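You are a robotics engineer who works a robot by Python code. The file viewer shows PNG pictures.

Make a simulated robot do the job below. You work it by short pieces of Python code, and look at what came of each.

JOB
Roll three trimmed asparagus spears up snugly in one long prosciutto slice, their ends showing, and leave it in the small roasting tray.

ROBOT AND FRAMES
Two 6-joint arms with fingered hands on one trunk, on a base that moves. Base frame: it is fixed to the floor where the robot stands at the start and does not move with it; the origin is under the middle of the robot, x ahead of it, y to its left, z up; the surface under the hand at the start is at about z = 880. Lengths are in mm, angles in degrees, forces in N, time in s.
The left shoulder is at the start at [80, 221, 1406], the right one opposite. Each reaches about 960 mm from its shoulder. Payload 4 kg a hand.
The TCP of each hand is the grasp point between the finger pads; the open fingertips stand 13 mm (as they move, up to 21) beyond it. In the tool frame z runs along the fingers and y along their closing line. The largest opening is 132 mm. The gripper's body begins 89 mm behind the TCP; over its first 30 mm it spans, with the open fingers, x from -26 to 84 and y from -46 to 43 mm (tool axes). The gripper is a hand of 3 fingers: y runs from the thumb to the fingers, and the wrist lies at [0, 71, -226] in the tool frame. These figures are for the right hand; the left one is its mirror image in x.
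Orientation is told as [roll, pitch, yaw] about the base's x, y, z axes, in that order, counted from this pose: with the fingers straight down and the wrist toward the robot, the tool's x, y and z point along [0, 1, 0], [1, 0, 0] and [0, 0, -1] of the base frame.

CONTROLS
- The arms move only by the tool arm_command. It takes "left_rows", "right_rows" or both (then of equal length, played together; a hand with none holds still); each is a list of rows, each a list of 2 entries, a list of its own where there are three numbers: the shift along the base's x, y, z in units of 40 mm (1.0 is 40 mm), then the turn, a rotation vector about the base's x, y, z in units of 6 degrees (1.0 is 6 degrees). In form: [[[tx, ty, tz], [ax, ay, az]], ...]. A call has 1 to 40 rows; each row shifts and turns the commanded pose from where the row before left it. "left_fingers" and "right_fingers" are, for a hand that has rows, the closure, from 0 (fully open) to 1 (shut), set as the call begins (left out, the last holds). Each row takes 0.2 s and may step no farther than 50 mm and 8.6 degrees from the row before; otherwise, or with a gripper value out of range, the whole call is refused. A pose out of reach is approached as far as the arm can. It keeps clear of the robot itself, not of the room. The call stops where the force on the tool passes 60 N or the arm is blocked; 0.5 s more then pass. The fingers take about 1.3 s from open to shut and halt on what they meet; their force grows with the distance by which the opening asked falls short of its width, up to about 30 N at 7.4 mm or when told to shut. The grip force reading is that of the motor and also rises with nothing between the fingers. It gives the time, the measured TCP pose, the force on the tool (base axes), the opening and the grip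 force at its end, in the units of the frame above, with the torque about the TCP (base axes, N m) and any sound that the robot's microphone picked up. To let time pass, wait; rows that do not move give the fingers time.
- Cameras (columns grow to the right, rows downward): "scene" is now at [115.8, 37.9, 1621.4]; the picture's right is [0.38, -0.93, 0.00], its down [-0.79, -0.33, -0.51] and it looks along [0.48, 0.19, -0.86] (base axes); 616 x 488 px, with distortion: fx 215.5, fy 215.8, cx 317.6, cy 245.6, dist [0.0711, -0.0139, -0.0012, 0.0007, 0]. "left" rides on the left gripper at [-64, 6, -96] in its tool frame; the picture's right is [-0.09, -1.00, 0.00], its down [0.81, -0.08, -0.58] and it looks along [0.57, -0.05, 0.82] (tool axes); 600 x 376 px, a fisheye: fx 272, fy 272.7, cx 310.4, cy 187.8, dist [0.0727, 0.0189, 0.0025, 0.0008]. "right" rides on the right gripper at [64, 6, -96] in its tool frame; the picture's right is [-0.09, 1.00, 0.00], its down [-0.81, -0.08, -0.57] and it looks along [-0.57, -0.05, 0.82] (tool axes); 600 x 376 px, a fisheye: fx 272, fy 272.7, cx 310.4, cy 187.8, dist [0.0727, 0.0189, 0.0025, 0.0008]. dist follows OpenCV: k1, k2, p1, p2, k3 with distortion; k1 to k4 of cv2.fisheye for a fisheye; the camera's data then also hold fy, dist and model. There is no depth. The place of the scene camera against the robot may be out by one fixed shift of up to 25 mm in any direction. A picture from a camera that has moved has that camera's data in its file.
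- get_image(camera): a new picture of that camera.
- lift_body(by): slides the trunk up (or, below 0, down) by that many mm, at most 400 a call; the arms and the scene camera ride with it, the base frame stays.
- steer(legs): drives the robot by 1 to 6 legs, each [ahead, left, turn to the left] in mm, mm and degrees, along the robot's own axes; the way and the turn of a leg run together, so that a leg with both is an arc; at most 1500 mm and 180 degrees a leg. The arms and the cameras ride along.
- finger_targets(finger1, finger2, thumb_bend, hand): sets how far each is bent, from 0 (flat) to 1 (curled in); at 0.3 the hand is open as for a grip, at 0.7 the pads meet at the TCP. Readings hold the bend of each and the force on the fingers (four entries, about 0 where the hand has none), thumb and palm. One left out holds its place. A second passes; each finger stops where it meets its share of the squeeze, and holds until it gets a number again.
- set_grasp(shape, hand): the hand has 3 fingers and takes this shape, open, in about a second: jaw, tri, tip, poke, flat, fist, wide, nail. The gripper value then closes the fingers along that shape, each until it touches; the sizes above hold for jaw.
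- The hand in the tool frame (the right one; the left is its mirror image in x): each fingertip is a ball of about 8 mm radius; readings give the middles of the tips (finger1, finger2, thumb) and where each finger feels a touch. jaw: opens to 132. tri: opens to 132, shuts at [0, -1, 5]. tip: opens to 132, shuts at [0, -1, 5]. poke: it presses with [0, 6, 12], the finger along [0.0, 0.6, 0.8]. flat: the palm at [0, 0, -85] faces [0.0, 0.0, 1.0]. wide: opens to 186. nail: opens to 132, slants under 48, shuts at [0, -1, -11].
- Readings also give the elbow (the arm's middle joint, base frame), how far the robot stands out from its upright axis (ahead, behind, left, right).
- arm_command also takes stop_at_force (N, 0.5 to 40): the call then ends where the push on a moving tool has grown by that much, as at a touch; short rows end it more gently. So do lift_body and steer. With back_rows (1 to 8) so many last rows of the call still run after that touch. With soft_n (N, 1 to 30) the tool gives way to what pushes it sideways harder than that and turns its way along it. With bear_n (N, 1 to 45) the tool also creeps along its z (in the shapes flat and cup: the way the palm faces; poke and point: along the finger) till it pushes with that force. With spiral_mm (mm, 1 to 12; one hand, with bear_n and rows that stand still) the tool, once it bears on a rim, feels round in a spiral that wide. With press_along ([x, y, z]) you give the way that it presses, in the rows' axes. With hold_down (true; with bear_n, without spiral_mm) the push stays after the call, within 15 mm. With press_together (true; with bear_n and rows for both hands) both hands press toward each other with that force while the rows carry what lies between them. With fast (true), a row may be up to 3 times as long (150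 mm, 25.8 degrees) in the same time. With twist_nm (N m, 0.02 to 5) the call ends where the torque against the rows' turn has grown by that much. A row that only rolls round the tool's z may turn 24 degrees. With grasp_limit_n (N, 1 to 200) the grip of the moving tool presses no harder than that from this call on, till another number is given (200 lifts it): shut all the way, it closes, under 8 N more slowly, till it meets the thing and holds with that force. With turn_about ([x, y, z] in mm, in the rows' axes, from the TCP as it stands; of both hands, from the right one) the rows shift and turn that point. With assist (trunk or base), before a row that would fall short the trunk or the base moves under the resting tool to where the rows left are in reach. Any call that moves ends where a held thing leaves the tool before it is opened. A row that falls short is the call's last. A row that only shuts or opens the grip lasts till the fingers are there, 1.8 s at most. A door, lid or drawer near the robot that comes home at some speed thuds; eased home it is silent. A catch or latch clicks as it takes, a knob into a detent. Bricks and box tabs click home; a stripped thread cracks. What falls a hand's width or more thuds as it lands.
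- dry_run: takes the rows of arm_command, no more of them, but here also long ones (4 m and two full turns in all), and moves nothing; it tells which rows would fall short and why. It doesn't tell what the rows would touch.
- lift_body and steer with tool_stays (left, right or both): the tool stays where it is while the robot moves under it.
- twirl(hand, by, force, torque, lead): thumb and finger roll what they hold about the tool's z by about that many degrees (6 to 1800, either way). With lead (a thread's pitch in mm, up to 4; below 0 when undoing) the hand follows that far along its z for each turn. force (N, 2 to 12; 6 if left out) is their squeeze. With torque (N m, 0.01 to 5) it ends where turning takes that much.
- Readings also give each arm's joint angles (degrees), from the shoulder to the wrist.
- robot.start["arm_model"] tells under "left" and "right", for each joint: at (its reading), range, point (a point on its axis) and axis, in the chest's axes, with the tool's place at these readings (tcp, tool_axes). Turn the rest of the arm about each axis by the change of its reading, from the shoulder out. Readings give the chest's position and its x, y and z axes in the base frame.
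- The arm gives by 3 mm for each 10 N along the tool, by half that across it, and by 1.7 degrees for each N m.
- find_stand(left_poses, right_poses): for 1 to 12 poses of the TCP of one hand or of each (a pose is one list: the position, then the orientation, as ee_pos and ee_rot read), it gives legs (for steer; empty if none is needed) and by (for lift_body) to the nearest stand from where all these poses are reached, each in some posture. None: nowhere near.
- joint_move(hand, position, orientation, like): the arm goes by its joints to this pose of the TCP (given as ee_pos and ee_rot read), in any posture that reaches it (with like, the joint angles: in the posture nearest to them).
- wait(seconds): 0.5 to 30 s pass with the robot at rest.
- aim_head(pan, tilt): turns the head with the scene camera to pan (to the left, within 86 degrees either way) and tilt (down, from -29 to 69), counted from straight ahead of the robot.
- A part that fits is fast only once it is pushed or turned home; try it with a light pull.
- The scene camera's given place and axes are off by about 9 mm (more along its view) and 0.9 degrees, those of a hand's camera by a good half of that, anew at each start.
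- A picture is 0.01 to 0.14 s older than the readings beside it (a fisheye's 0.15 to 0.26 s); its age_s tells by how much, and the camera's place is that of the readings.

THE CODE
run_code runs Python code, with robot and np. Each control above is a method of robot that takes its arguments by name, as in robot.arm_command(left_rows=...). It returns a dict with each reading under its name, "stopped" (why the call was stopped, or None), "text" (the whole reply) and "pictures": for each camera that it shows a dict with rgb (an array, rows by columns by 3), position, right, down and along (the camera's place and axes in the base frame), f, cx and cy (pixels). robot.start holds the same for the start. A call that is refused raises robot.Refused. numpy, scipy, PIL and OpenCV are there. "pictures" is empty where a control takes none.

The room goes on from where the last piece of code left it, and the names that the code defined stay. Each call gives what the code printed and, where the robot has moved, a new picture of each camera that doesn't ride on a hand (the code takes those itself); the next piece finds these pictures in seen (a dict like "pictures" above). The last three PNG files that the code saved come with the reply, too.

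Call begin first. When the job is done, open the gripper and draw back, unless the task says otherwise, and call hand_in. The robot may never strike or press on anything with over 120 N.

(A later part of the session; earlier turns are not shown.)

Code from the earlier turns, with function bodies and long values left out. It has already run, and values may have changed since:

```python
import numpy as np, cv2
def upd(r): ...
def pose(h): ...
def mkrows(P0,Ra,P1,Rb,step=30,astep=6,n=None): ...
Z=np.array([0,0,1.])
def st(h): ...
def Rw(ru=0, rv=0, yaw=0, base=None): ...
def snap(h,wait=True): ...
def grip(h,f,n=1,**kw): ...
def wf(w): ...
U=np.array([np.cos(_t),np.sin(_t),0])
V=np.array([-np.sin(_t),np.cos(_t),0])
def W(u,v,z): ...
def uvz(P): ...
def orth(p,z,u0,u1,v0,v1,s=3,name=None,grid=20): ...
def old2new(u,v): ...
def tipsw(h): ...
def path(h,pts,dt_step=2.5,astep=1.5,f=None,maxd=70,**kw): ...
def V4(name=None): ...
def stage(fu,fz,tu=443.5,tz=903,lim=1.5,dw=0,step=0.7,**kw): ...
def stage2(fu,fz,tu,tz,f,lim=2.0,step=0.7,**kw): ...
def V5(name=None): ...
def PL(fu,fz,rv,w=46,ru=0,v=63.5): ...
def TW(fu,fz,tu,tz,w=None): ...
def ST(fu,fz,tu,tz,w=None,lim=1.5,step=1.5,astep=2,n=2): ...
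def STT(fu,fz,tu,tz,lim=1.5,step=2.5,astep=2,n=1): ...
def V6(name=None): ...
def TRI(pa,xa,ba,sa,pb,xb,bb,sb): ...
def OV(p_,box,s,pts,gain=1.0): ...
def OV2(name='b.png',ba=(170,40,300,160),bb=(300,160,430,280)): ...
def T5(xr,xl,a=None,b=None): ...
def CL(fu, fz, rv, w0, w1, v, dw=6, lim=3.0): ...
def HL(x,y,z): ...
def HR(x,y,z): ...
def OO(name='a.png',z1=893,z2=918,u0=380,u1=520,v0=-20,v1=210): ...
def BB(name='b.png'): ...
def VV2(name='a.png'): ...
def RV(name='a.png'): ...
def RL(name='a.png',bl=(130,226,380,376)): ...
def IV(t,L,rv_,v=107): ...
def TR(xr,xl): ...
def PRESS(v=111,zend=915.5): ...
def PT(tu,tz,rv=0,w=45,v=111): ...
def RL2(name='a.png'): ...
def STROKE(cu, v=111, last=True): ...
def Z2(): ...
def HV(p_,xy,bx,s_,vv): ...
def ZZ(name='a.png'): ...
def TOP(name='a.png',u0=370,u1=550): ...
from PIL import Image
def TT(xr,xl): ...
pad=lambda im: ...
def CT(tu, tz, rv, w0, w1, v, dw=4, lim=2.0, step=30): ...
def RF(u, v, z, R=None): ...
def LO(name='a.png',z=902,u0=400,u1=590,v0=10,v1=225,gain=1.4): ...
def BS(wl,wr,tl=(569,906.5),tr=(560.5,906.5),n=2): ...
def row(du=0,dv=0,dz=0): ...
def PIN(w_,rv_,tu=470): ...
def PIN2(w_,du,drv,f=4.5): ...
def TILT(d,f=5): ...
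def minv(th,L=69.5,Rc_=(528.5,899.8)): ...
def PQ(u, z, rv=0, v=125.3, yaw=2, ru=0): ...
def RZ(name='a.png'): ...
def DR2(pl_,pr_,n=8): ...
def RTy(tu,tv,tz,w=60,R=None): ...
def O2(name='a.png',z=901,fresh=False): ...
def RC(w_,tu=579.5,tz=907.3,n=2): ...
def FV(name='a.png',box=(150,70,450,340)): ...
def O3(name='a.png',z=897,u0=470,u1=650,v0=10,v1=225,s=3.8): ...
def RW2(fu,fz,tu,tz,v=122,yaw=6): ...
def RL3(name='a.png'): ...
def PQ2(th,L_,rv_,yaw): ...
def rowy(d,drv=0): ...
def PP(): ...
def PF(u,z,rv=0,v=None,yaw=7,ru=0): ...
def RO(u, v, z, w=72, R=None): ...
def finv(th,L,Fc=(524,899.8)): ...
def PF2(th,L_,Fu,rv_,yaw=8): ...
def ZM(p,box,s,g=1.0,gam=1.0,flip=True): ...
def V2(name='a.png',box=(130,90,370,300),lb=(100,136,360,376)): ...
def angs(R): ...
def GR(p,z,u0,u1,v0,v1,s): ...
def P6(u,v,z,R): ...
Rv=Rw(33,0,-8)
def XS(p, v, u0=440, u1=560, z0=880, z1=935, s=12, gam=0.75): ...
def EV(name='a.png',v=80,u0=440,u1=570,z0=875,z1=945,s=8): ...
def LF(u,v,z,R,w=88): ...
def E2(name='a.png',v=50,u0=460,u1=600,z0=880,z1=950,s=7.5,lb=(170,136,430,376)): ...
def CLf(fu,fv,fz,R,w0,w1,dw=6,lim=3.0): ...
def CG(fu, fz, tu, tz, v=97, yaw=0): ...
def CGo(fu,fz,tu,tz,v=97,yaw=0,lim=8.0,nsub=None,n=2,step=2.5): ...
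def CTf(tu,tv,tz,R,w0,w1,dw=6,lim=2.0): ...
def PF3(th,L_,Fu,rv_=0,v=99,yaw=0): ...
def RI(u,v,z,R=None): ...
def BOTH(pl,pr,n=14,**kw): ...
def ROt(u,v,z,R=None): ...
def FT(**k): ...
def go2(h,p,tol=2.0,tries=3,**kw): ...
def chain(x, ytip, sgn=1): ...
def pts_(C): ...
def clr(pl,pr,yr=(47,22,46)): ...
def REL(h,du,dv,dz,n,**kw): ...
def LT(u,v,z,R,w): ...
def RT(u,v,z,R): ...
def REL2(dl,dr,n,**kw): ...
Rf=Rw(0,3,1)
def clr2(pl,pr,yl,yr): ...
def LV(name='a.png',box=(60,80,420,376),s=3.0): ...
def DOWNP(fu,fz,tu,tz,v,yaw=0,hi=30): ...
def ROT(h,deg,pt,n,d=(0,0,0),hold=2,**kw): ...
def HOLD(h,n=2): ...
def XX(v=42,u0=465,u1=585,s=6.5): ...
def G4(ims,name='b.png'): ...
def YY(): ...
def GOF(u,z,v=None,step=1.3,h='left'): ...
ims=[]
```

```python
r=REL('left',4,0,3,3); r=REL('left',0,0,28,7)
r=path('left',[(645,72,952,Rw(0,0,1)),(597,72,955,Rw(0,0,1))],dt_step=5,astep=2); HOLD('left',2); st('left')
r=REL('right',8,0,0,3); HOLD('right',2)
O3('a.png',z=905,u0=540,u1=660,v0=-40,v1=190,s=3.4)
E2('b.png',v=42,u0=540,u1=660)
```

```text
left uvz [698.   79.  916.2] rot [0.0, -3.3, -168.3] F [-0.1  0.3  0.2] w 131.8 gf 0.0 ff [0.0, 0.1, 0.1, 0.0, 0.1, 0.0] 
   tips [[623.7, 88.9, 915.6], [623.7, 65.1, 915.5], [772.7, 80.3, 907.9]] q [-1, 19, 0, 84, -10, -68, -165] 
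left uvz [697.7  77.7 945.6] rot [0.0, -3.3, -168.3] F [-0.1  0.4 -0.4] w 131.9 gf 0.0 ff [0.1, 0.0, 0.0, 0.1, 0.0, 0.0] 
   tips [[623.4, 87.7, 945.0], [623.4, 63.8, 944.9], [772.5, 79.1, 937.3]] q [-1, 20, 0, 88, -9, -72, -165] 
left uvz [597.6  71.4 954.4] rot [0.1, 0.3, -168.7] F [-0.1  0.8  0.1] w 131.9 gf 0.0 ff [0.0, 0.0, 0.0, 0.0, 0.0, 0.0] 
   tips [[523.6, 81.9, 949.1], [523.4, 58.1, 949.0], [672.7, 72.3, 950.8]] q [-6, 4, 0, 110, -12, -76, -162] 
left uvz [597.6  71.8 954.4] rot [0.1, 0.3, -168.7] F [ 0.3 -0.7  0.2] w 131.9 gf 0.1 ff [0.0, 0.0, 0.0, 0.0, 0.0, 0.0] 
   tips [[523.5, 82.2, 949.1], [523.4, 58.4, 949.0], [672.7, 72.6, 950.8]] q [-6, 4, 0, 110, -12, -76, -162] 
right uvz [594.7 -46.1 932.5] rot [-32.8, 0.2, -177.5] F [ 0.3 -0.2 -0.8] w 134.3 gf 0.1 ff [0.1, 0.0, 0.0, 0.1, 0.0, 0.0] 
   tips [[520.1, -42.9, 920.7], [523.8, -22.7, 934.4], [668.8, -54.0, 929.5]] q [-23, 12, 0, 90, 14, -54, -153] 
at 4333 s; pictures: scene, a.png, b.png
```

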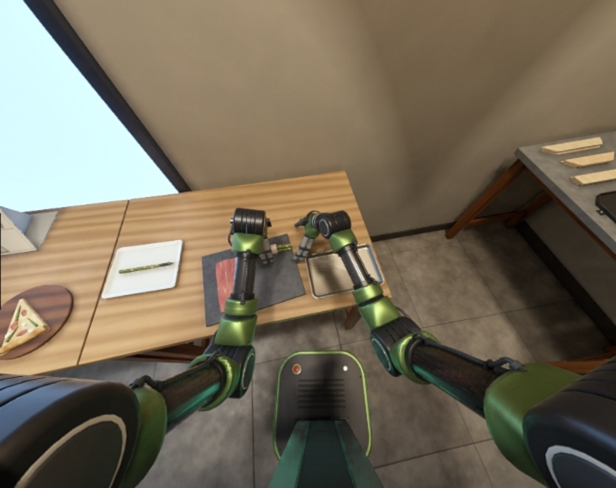

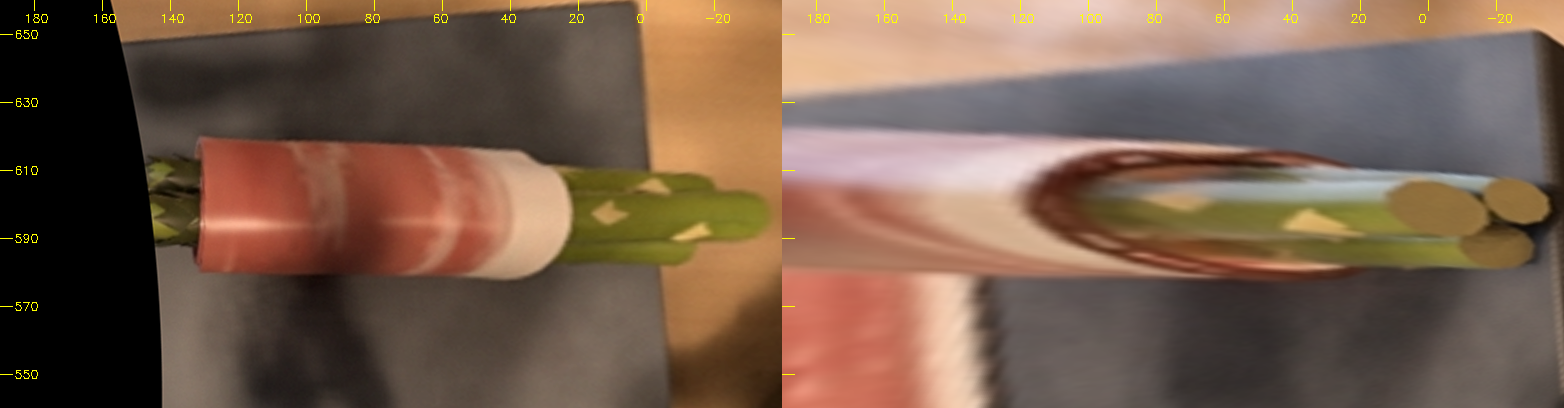

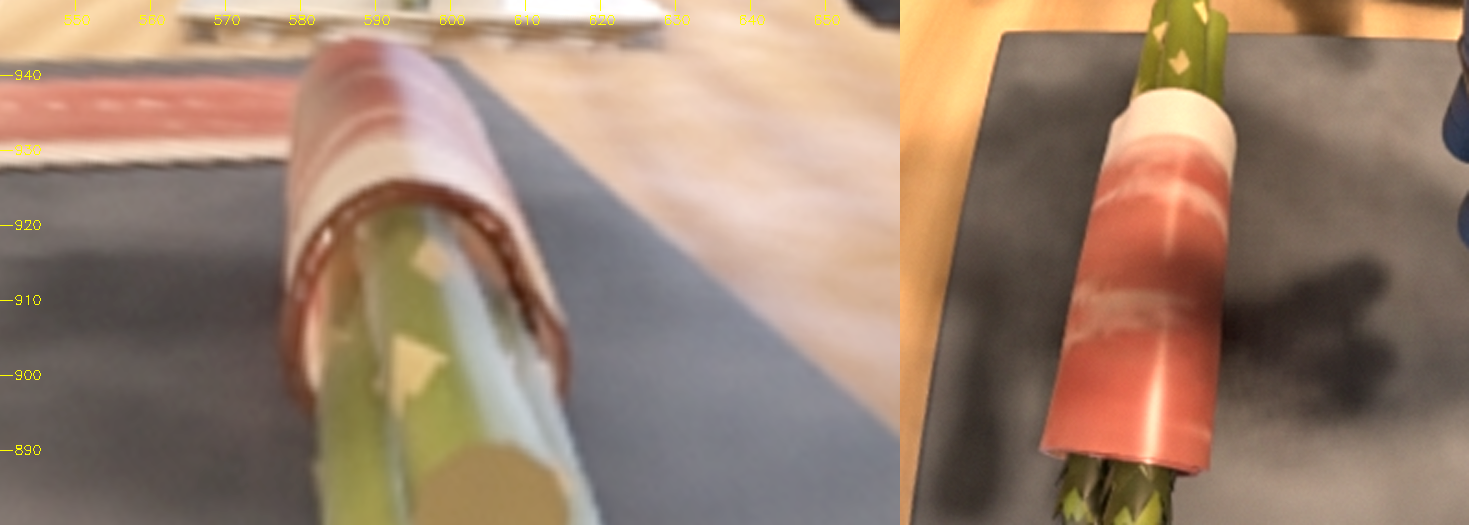

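```python
DOWNP(565,904,631,904,66,yaw=-1,hi=36)
CGo(570,903,626,903,v=66,yaw=-1,lim=8,step=1.5)
r=REL('left',0,0,-4,4,stop_at_force=2.0); HOLD('left',2); st('left')
E2('a.png',v=42,u0=540,u1=660)
```

```text
left uvz [596.8  67.5 944.8] rot [-0.1, -0.9, -170.6] F [ 0.7 -0.7 -0.4] w 131.9 gf 0.0 ff [0.1, 0.0, 0.1, 0.0, 0.0, 0.0] 
   tips [[523.1, 80.5, 941.1], [522.1, 56.7, 940.9], [671.8, 65.9, 939.6]] q [-6, 5, 0, 108, -11, -75, -164] 
left uvz [599.   64.4 908.4] rot [-0.1, -0.8, -170.6] F [0.3 0.9 0.7] w 48.1 gf 0.0 ff [0.1, 0.0, 0.0, 0.0, 0.1, 0.0] 
   tips [[566.9, 76.7, 903.9], [566.8, 53.0, 903.6], [632.0, 63.8, 903.5]] q [-6, 4, 0, 103, -12, -69, -162] 
None
F [569.6  64.9 904. ] T [626.   63.4 903.7] w 38.8 [0.1, 0.1, 0.0, 0.1, 0.0, 0.0] [-0.3, -0.8, -0.5]
left uvz [597.5  66.5 907. ] rot [-0.1, -1.0, -170.6] F [ 0.1 -0.   0.4] w 37.8 gf 0.1 ff [0.0, 0.0, 0.1, 0.0, 0.4, 0.1] 
   tips [[570.4, 79.3, 902.3], [569.1, 55.3, 902.4], [625.7, 65.2, 903.1]] q [-6, 3, 0, 104, -12, -69, -162] STOP stopped in row 4 (left hand): the force on the tool changed by as much as was asked; the commanded pose now lies on the row's line, as far along as the tool got
stopped in row 4 (left hand): the force on the tool changed by as much as was asked; the commanded pose now lies on the row's line, as far along as the tool got
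left uvz [597.5  66.6 907. ] rot [-0.1, -1.0, -170.6] F [-0.2 -0.5 -0.3] w 37.8 gf 0.0 ff [0.0, 0.0, 0.0, 0.0, 0.0, 0.1] 
   tips [[570.4, 79.4, 902.3], [569.1, 55.4, 902.4], [625.7, 65.3, 903.1]] q [-6, 3, 0, 103, -12, -69, -162]
at 4346 s; pictures: scene, a.png
```

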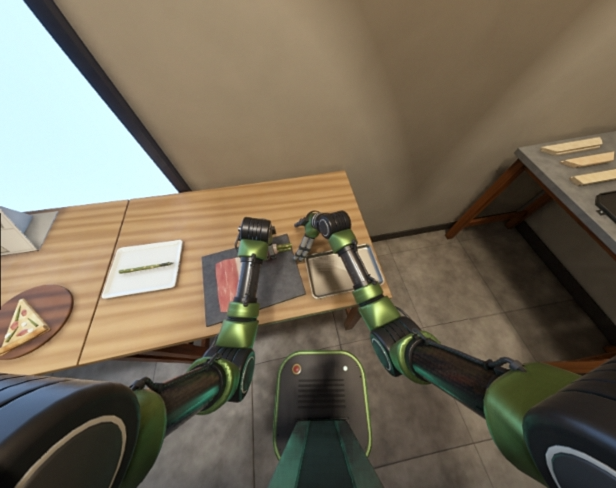

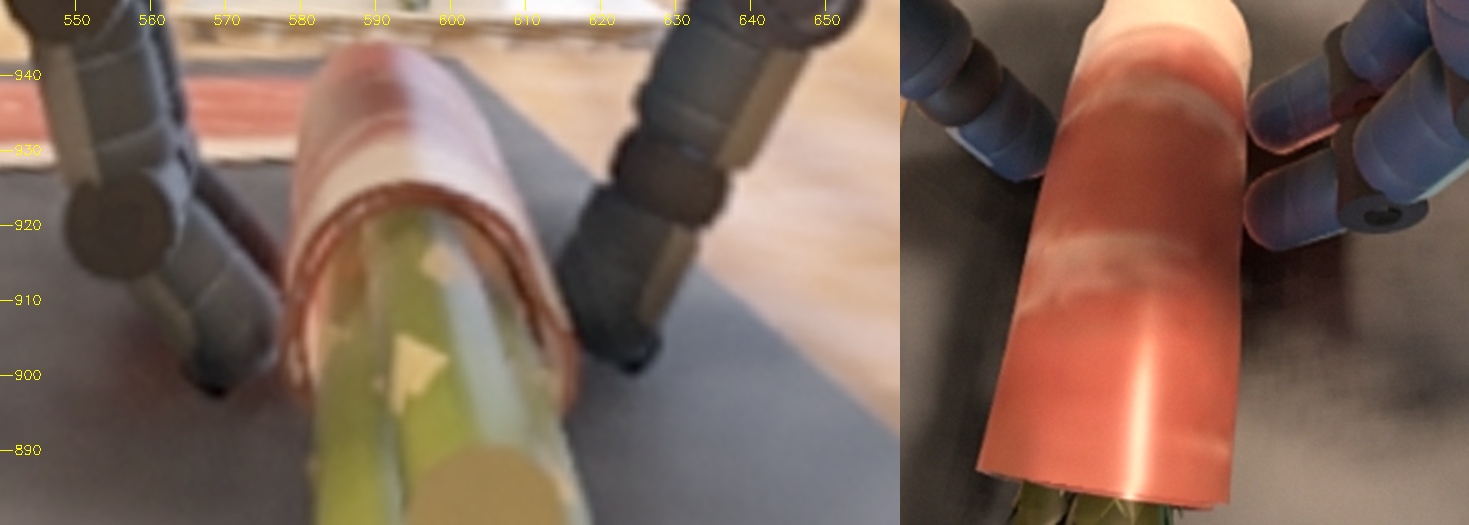

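```python
r=REL('left',0,0,-0.8,1)
r=grip('left',wf(22),n=8,grasp_limit_n=4.0); st('left')
ims=[XX(u0=540,u1=660)]
r=REL('left',0,0,7,4); HOLD('left',1); ims.append(XX(u0=540,u1=660))
r=upd(robot.wait(seconds=3)); st('left'); ims.append(XX(u0=540,u1=660)); ims.append(XS(snap('right'),-20,540,660,878,940,6.5))
G4(ims)
b=snap('left',False); Image.fromarray(b['rgb']).resize((900,564)).save('a.png')
r=REL('left',0,0,-5.5,4); HOLD('left',1); st('left')
```

```text
left uvz [597.6  66.2 906.9] rot [-0.1, -1.0, -170.6] F [0.2 0.6 1.6] w 38.0 gf 0.1 ff [0.0, 0.0, 0.0, 0.1, 1.1, 0.1] 
   tips [[570.4, 79.0, 902.2], [569.1, 55.0, 902.3], [625.8, 64.9, 903.0]] q [-6, 3, 0, 103, -12, -69, -162] 
left uvz [597.6  66.4 906.8] rot [-0.1, -0.9, -170.6] F [0.  0.2 1.3] w 30.1 gf 3.8 ff [0.1, 0.0, 0.0, 0.1, 2.1, 0.0] 
   tips [[573.5, 78.2, 900.7], [572.5, 54.7, 901.3], [622.3, 66.5, 902.6]] q [-6, 3, 0, 103, -12, -69, -162] 
left uvz [597.5  66.  914.1] rot [-0.1, -1.0, -170.6] F [ 0.2 -0.6 -2.2] w 30.2 gf 3.7 ff [0.1, 0.1, 0.0, 0.0, 0.0, 0.0] 
   tips [[573.4, 77.8, 908.0], [572.4, 54.3, 908.6], [622.3, 66.1, 909.9]] q [-6, 4, 0, 104, -12, -70, -162] 
left uvz [597.6  66.  914.2] rot [-0.1, -1.0, -170.6] F [-0.2 -0.2  0.2] w 30.2 gf 4.2 ff [0.1, 0.0, 0.0, 0.0, 0.0, 0.0] 
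   tips [[573.5, 77.8, 908.1], [572.5, 54.2, 908.7], [622.4, 66.1, 910.0]] q [-6, 4, 0, 104, -12, -70, -162] 
left uvz [595.5  64.6 908. ] rot [-0.1, -1.0, -170.6] F [ 0.1  0.5 -0.8] w 29.8 gf 4.6 ff [0.0, 0.0, 0.0, 0.1, 0.0, 0.1] 
   tips [[571.4, 76.5, 901.9], [570.4, 52.9, 902.5], [620.3, 64.7, 903.8]] q [-6, 3, 0, 104, -12, -70, -162] 
left uvz [595.6  64.7 907.9] rot [-0.1, -1.0, -170.6] F [-0.3  0.1 -0.9] w 29.8 gf 3.5 ff [0.1, 0.0, 0.0, 0.1, 0.0, 0.1] 
   tips [[571.5, 76.6, 901.8], [570.4, 53.0, 902.4], [620.3, 64.8, 903.7]] q [-6, 3, 0, 104, -12, -70, -162]
at 4359 s; pictures: scene, b.png, a.png
```

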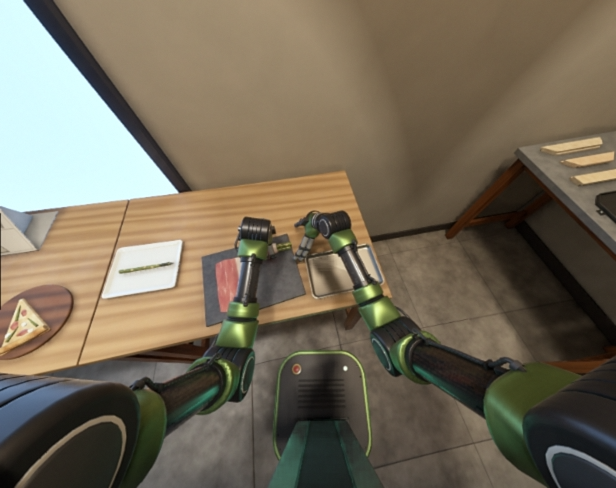

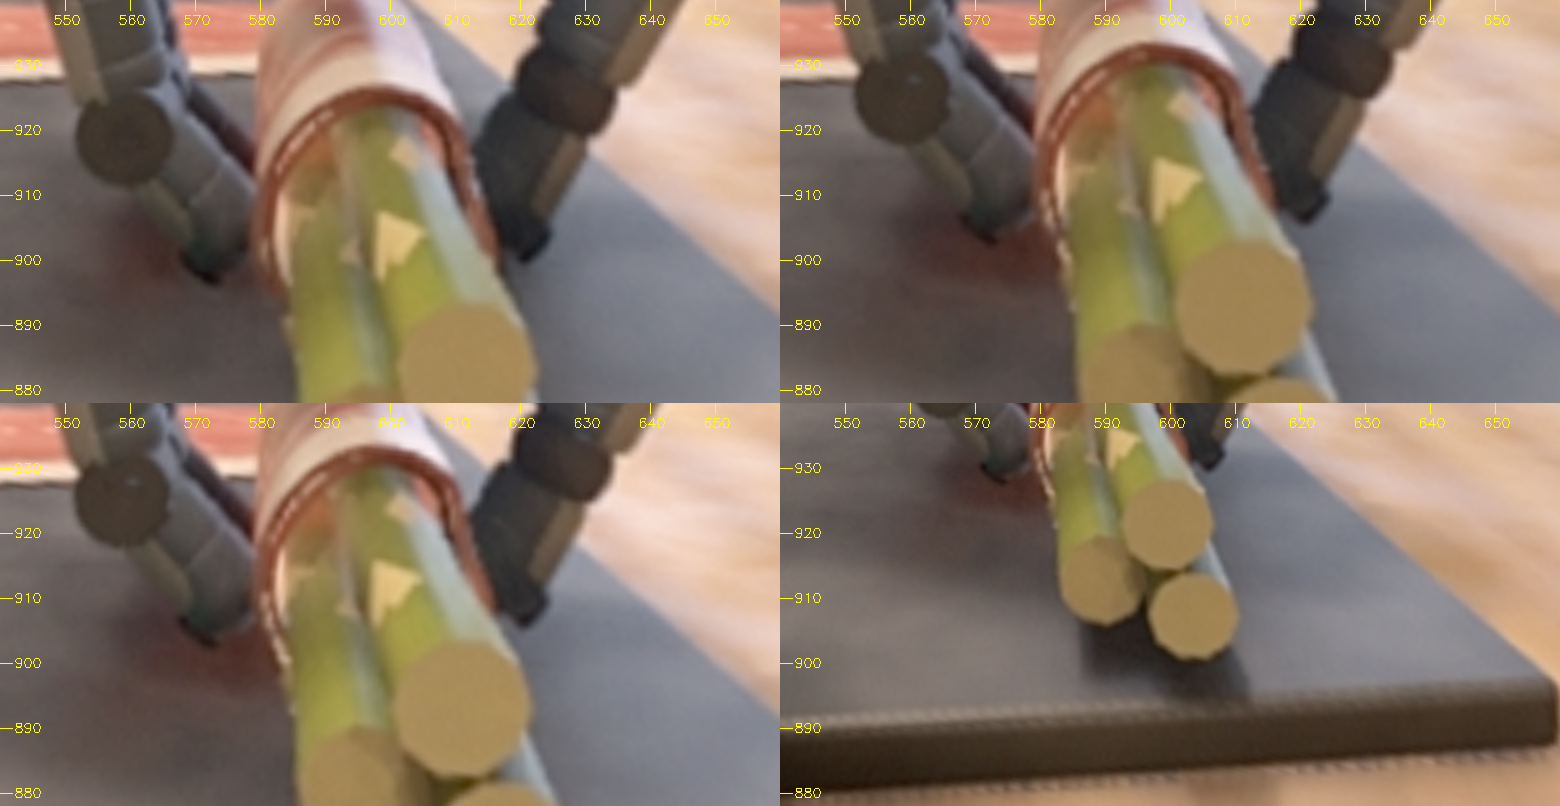

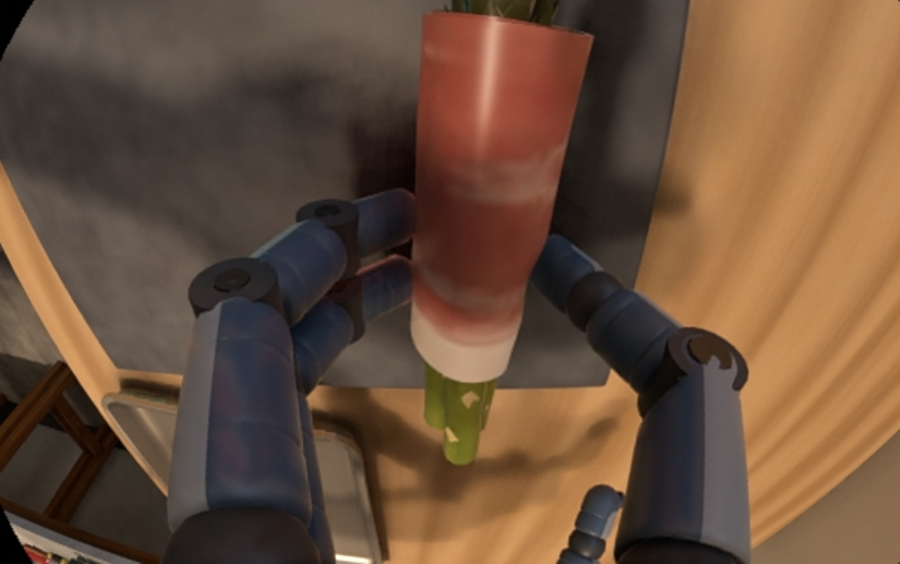

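```python
Rv2=Rw(28,0,-28)
r=path('right',[(590,-80,965,Rv),(555,-130,975,Rv),(520,-185,975,Rw(31,0,-15)),(490,-240,975,Rw(29,0,-22)),(465,-295,970,Rv2),(460,-330,955,Rv2)],dt_step=9,astep=3); HOLD('right',2)
st('left')
P0,Ra=pose('left')
rows=mkrows(P0,Ra,W(596,65,932),Ra,10,3)+mkrows(W(596,65,932),Ra,W(456,-190,932),Ra,15,3)+mkrows(W(456,-190,932),Ra,W(456,-190,898),Ra,10,3)
print(len(rows),robot.dry_run(left_rows=rows)['text'][:500])
a=snap('right'); Image.fromarray(a['rgb']).resize((900,564)).save('a.png')
Image.fromarray(np.array(orth(a,885,350,570,-340,-30,s=3))).save('b.png')
```

```text
right uvz [ 461.7 -329.5  956. ] rot [-28.4, 0.0, 162.5] F [ 0.9  0.5 -0.1] w 134.3 gf 0.0 ff [0.0, 0.1, 0.0, 0.0, 0.0, 0.0] 
   tips [[392.2, -301.7, 945.0], [403.1, -283.2, 957.1], [528.4, -362.5, 952.5]] q [15, -6, 0, 117, 23, -69, -169] 
left uvz [595.4  64.2 908.1] rot [-0.1, -1.0, -170.6] F [-0.1 -0.9 -1.2] w 29.7 gf 4.1 ff [0.0, 0.1, 0.0, 0.0, 0.0, 0.0] 
   tips [[571.3, 76.1, 902.0], [570.2, 52.5, 902.6], [620.1, 64.4, 903.9]] q [-6, 3, 0, 104, -12, -70, -162] 
27 every row is in reach
left fingertips at the last pose, as now bent (base frame): [[432.0, -29.0, 893.0], [436.0, -53.0, 893.0], [482.0, -33.0, 894.0]]
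at 4368 s; pictures: scene, a.png, b.png
```

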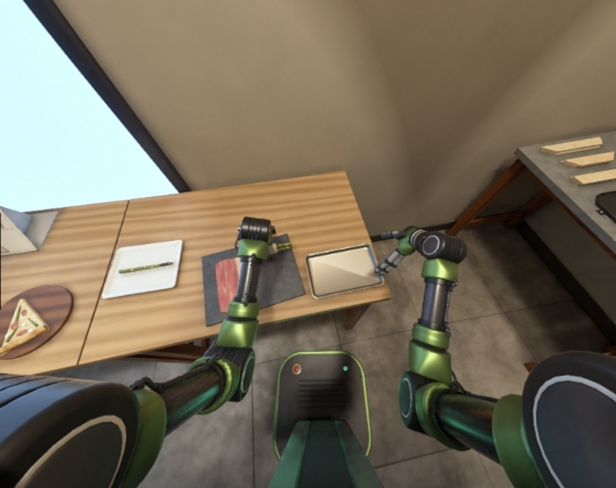

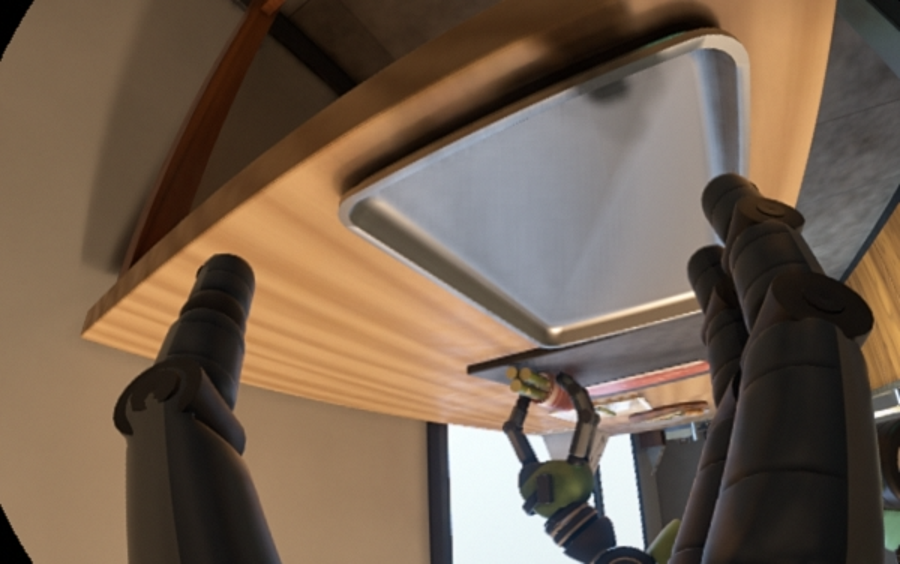

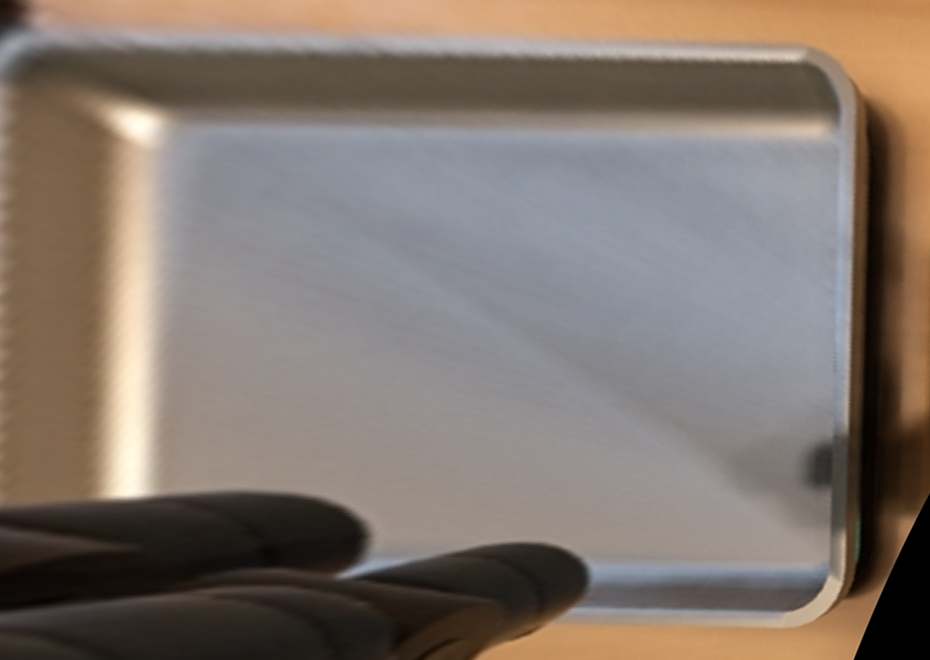

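```python
def SM(h,d,n,hold=1,**kw):
    t=np.linspace(0,1,n+1); s=3*t**2-2*t**3; D=d[0]*U+d[1]*V+d[2]*Z
    rows=[[[float(x) for x in D*(s[i+1]-s[i])/40],[0,0,0]] for i in range(n)]+[[[0,0,0],[0,0,0]]]*hold
    r=upd(robot.arm_command(**{h+'_rows':rows},**kw)); st(h)
    if r['stopped']: print(r['stopped'])
    return r
r=SM('left',(0,0,26),6,hold=0)
b1=snap('left',False)
ok=(not r['stopped']) and r['left_width']>26
if ok:
    c=uvz(pose('left')[0])
    r=SM('left',(464-c[0],-190-c[1],0),28,hold=0)
    if not r['stopped']: r=SM('left',(0,0,-20),6,hold=1)
a=snap('right'); b2=snap('left',False)
Image.fromarray(np.hstack([b1['rgb'],b2['rgb']])).save('b.png')
Image.fromarray(np.hstack([XS(a,-217,420,510,872,945,7),XS(a,-276,420,510,872,945,7)])).save('a.png')
```

```text
left uvz [596.3  64.2 933.7] rot [-0.1, -1.0, -170.6] F [ 0.3 -0.1 -1.9] w 29.7 gf 3.6 ff [0.1, 0.1, 0.1, 0.0, 0.0, 0.0] 
   tips [[572.2, 76.0, 927.6], [571.1, 52.5, 928.2], [621.0, 64.3, 929.5]] q [-6, 4, 0, 107, -12, -74, -163] 
left uvz [ 465.1 -189.4  934.1] rot [-0.2, -1.0, -170.6] F [ 0.2  0.3 -1.4] w 29.7 gf 4.4 ff [0.0, 0.0, 0.0, 0.1, 0.0, 0.0] 
   tips [[441.0, -177.5, 928.1], [439.9, -201.1, 928.6], [489.8, -189.2, 929.9]] q [-45, 12, 0, 96, -32, -85, -128] 
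left uvz [ 464.2 -189.5  915. ] rot [-0.2, -1.0, -170.6] F [-0.3 -0.2 -1.3] w 29.7 gf 3.7 ff [0.1, 0.0, 0.0, 0.0, 0.0, 0.1] 
   tips [[440.1, -177.6, 909.0], [439.1, -201.2, 909.5], [489.0, -189.4, 910.8]] q [-45, 12, 0, 94, -32, -82, -126]
at 4379 s; pictures: scene, b.png, a.png
```

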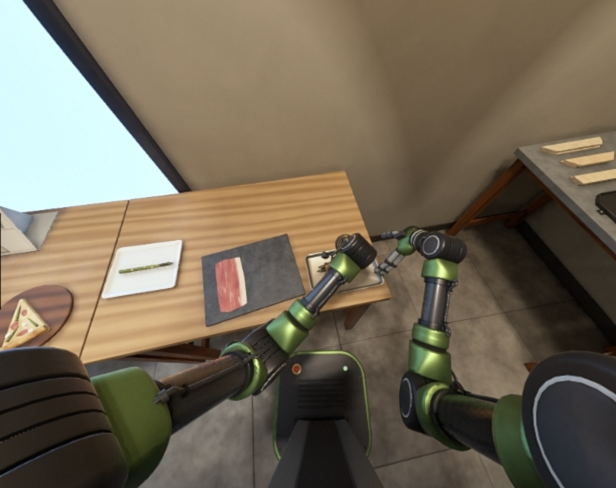

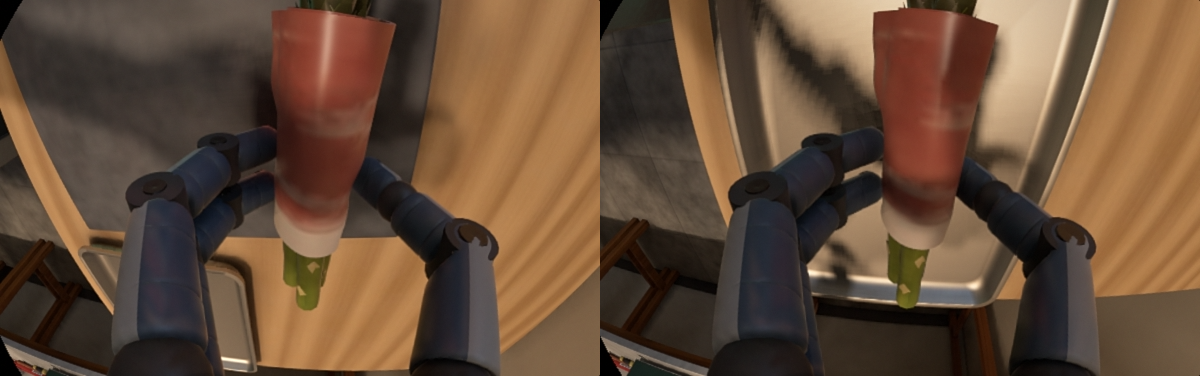

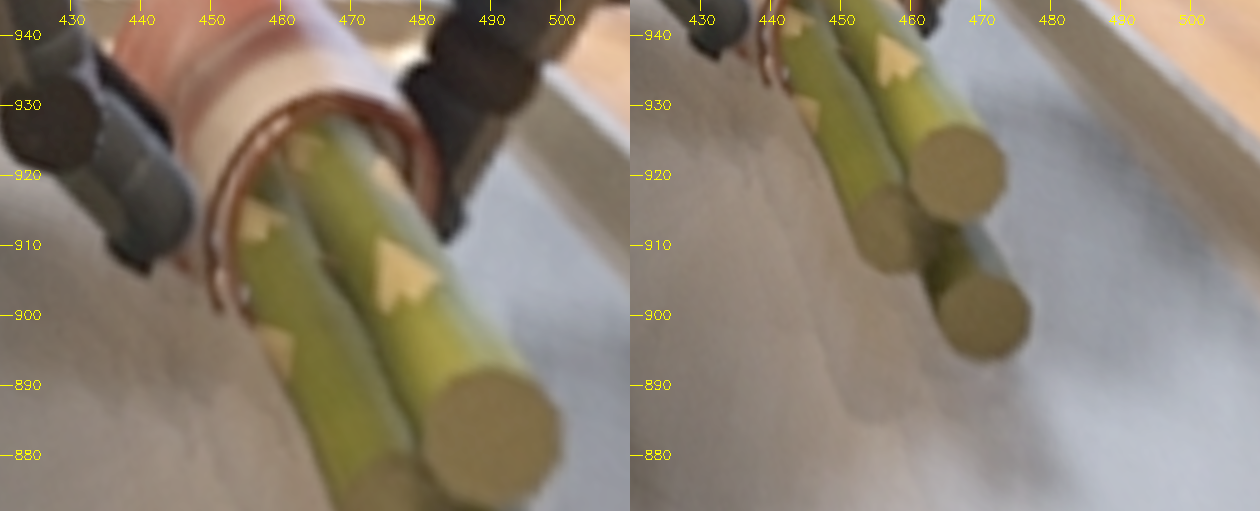

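```python
def TV(name='a.png',u0=410,u1=500):
    a=snap('right'); b=snap('left',False)
    i1=np.hstack([XS(a,-217,u0,u1,868,935,6.5),XS(a,-276,u0,u1,868,935,6.5)])
    i2=np.clip(b['rgb'][:,130:500].astype(float)*1.25,0,255).astype(np.uint8); i2=cv2.resize(i2,(int(370*i1.shape[0]/376),i1.shape[0]))
    Image.fromarray(np.hstack([i1,i2])).save(name)
r=SM('left',(-8,0,-10),6); TV('b.png')
r=REL('left',-5,0,-6,6,stop_at_force=3); HOLD('left',2); st('left'); TV('a.png')
```

```text
left uvz [ 458.5 -190.   906.2] rot [0.0, -0.7, -170.7] F [ 1.6 -0.1  5.1] w 27.7 gf 4.0 ff [0.0, 0.1, 0.1, 0.1, 0.1, 0.0] 
   tips [[438.3, -177.7, 900.7], [437.0, -201.4, 902.3], [480.5, -190.9, 902.4]] q [-46, 11, 0, 94, -32, -82, -125] 
left uvz [ 454.3 -190.4  904.9] rot [0.0, -0.6, -170.8] F [-0.2  0.6  1.5] w 27.6 gf 3.7 ff [0.0, 0.1, 0.1, 0.0, 0.0, 0.0] 
   tips [[433.4, -177.5, 900.4], [432.8, -201.8, 900.9], [476.2, -191.4, 901.2]] q [-46, 11, 0, 94, -33, -82, -125] STOP stopped in row 6 (left hand): the force on the tool changed by as much as was asked; the commanded pose now lies on the row's line, as far along as the tool got
stopped in row 6 (left hand): the force on the tool changed by as much as was asked; the commanded pose now lies on the row's line, as far along as the tool got
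left uvz [ 454.8 -190.3  904.6] rot [0.0, -0.6, -170.8] F [-1.2  0.4  3. ] w 27.5 gf 4.1 ff [0.1, 0.0, 0.1, 0.1, 0.0, 0.0] 
   tips [[434.0, -177.4, 900.1], [433.3, -201.7, 900.6], [475.7, -190.7, 900.6]] q [-46, 11, 0, 94, -33, -82, -125]
at 4384 s; pictures: scene, b.png, a.png
```

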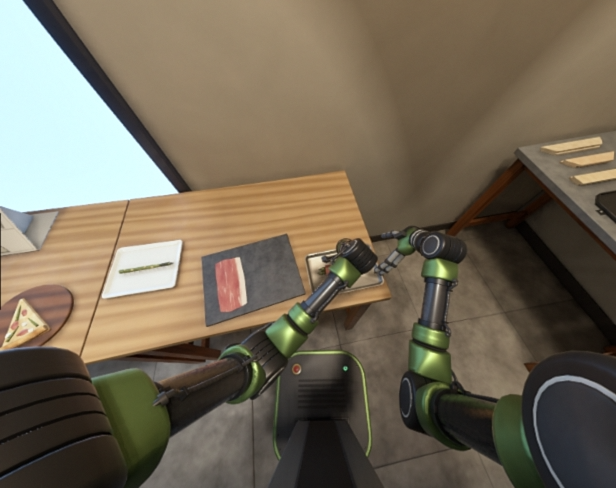

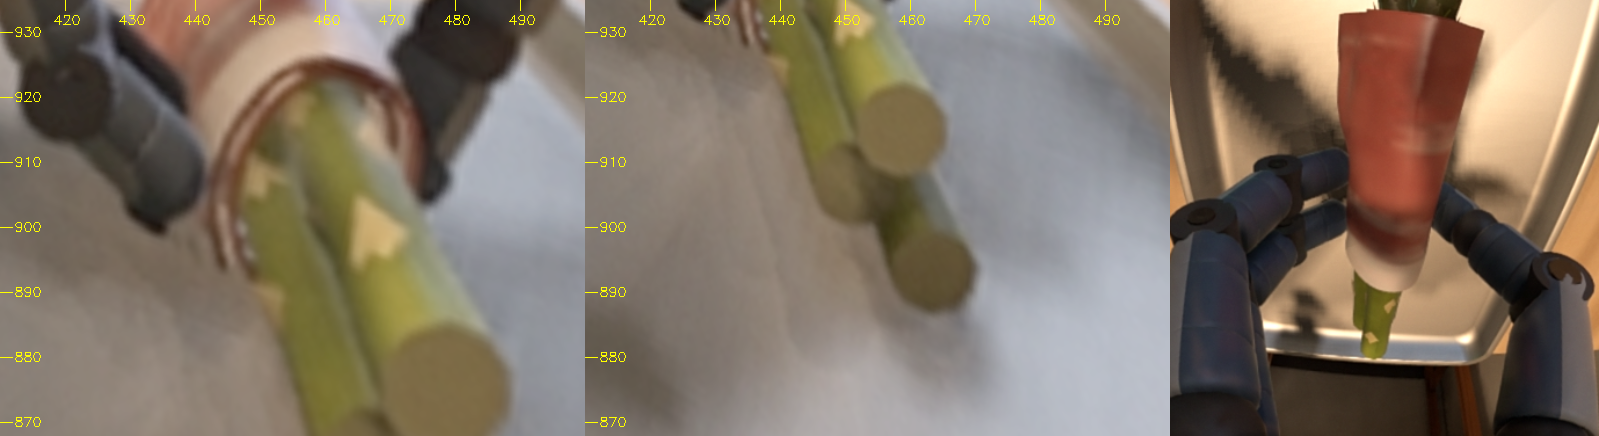

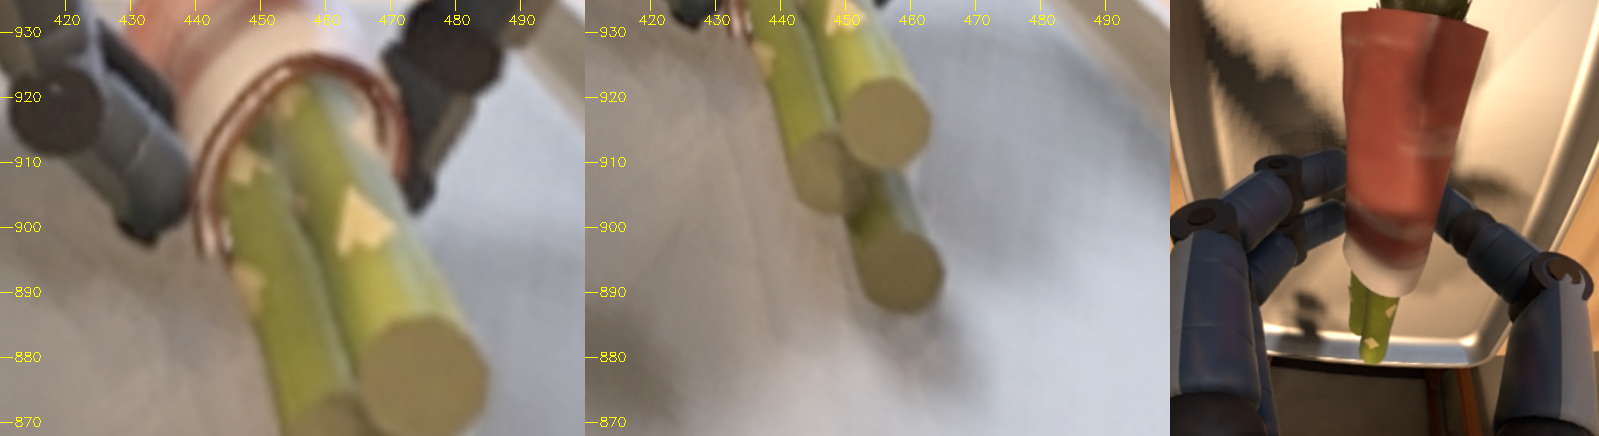

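```python
CGo(428.5,899.3,476,901.6,v=-190,yaw=-1,lim=4,step=0.8); TV('c.png')
CGo(423,898.5,476,902,v=-190,yaw=-1,lim=4,step=0.8); TV('b.png')
CGo(416,899,479,902,v=-190,yaw=-1,lim=4,step=0.8); TV('a.png')
```

```text
F [ 430.9 -188.   897.9] T [ 476.4 -190.   900.1] w 28.7 [0.0, 0.0, 0.1, 0.1, 0.0, 0.1] [-0.7, -0.4, 0.7]
F [ 422.2 -190.9  897.8] T [ 475.8 -191.1  901.1] w 35.2 [0.0, 0.0, 0.1, 0.1, 0.0, 0.0] [0.3, -0.4, 0.1]
F [ 414.8 -189.8  896.5] T [ 476.2 -191.4  900.3] w 45.4 [0.0, 0.0, 0.1, 0.1, 0.1, 0.0] [0.2, 0.0, 0.6]
at 4392 s; pictures: scene, c.png, b.png, a.png
```

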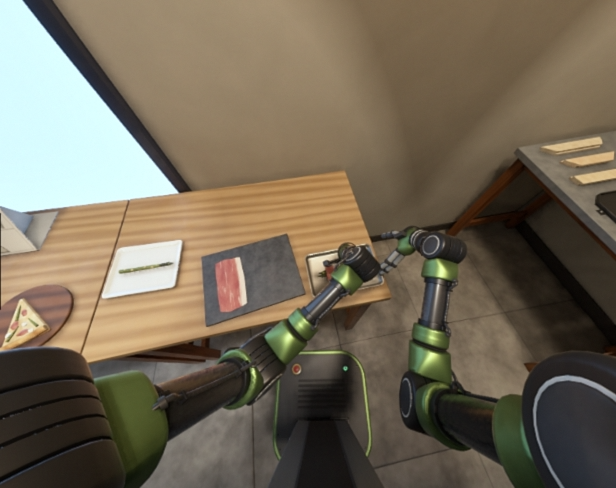

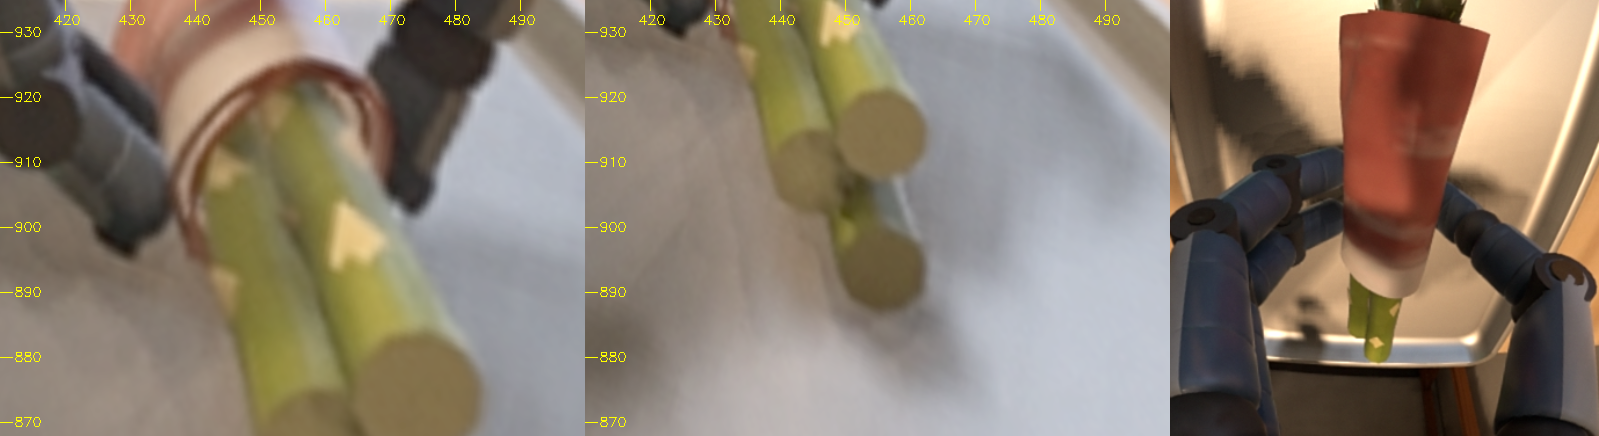

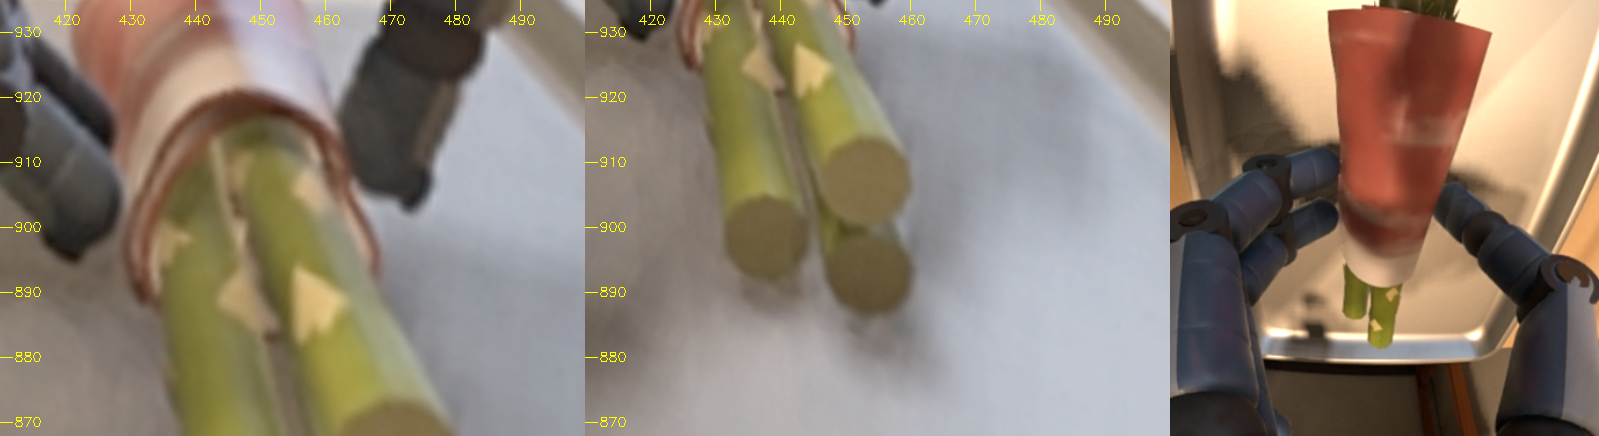

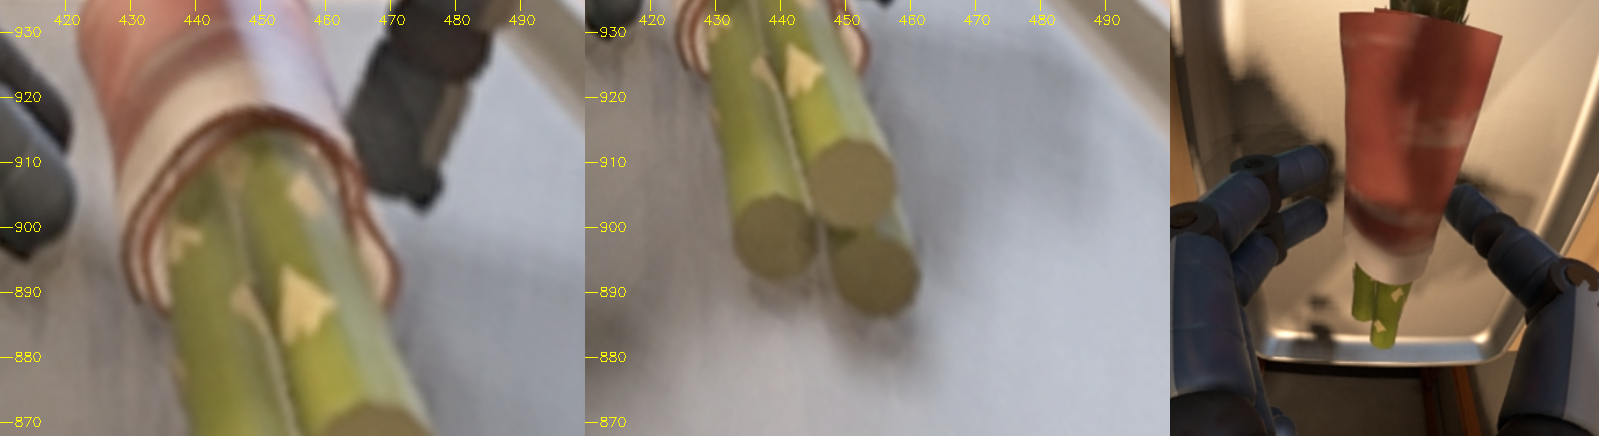

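```python
CGo(411,900,489,903,v=-190,yaw=-1,lim=8,step=1.2)
r=SM('left',(0,0,55),10,hold=2)
r=upd(robot.arm_command(left_rows=[[[0,0,0],[0,0,0]]]*2,left_fingers=0.0,grasp_limit_n=200))
r=SM('left',(0,35,0),6,hold=2)
TV('a.png')
O3('b.png',z=897,u0=390,u1=510,v0=-300,v1=-70,s=3.4)
```

```text
F [ 411.3 -187.8  899.1] T [ 488.1 -188.8  902.6] w 59.8 [0.0, 0.1, 0.0, 0.1, 0.1, 0.1] [-0.4, -0.5, 0.4]
left uvz [ 449.6 -189.5  959.9] rot [0.0, 1.3, -170.6] F [ 0.4 -0.3  0.5] w 59.8 gf 0.0 ff [0.0, 0.0, 0.0, 0.1, 0.1, 0.0] 
   tips [[412.2, -176.7, 953.3], [411.2, -201.1, 954.5], [488.4, -189.9, 957.4]] q [-47, 11, 0, 102, -34, -89, -128] 
left uvz [ 449.  -154.2  960.7] rot [0.0, 1.3, -170.6] F [-0.3 -0.  -0.4] w 131.3 gf 0.0 ff [0.0, 0.1, 0.0, 0.0, 0.0, 0.1] 
   tips [[375.5, -140.8, 954.3], [375.8, -164.1, 953.5], [523.9, -155.4, 958.2]] q [-45, 7, 0, 108, -33, -89, -131]
at 4401 s; pictures: scene, a.png, b.png
```

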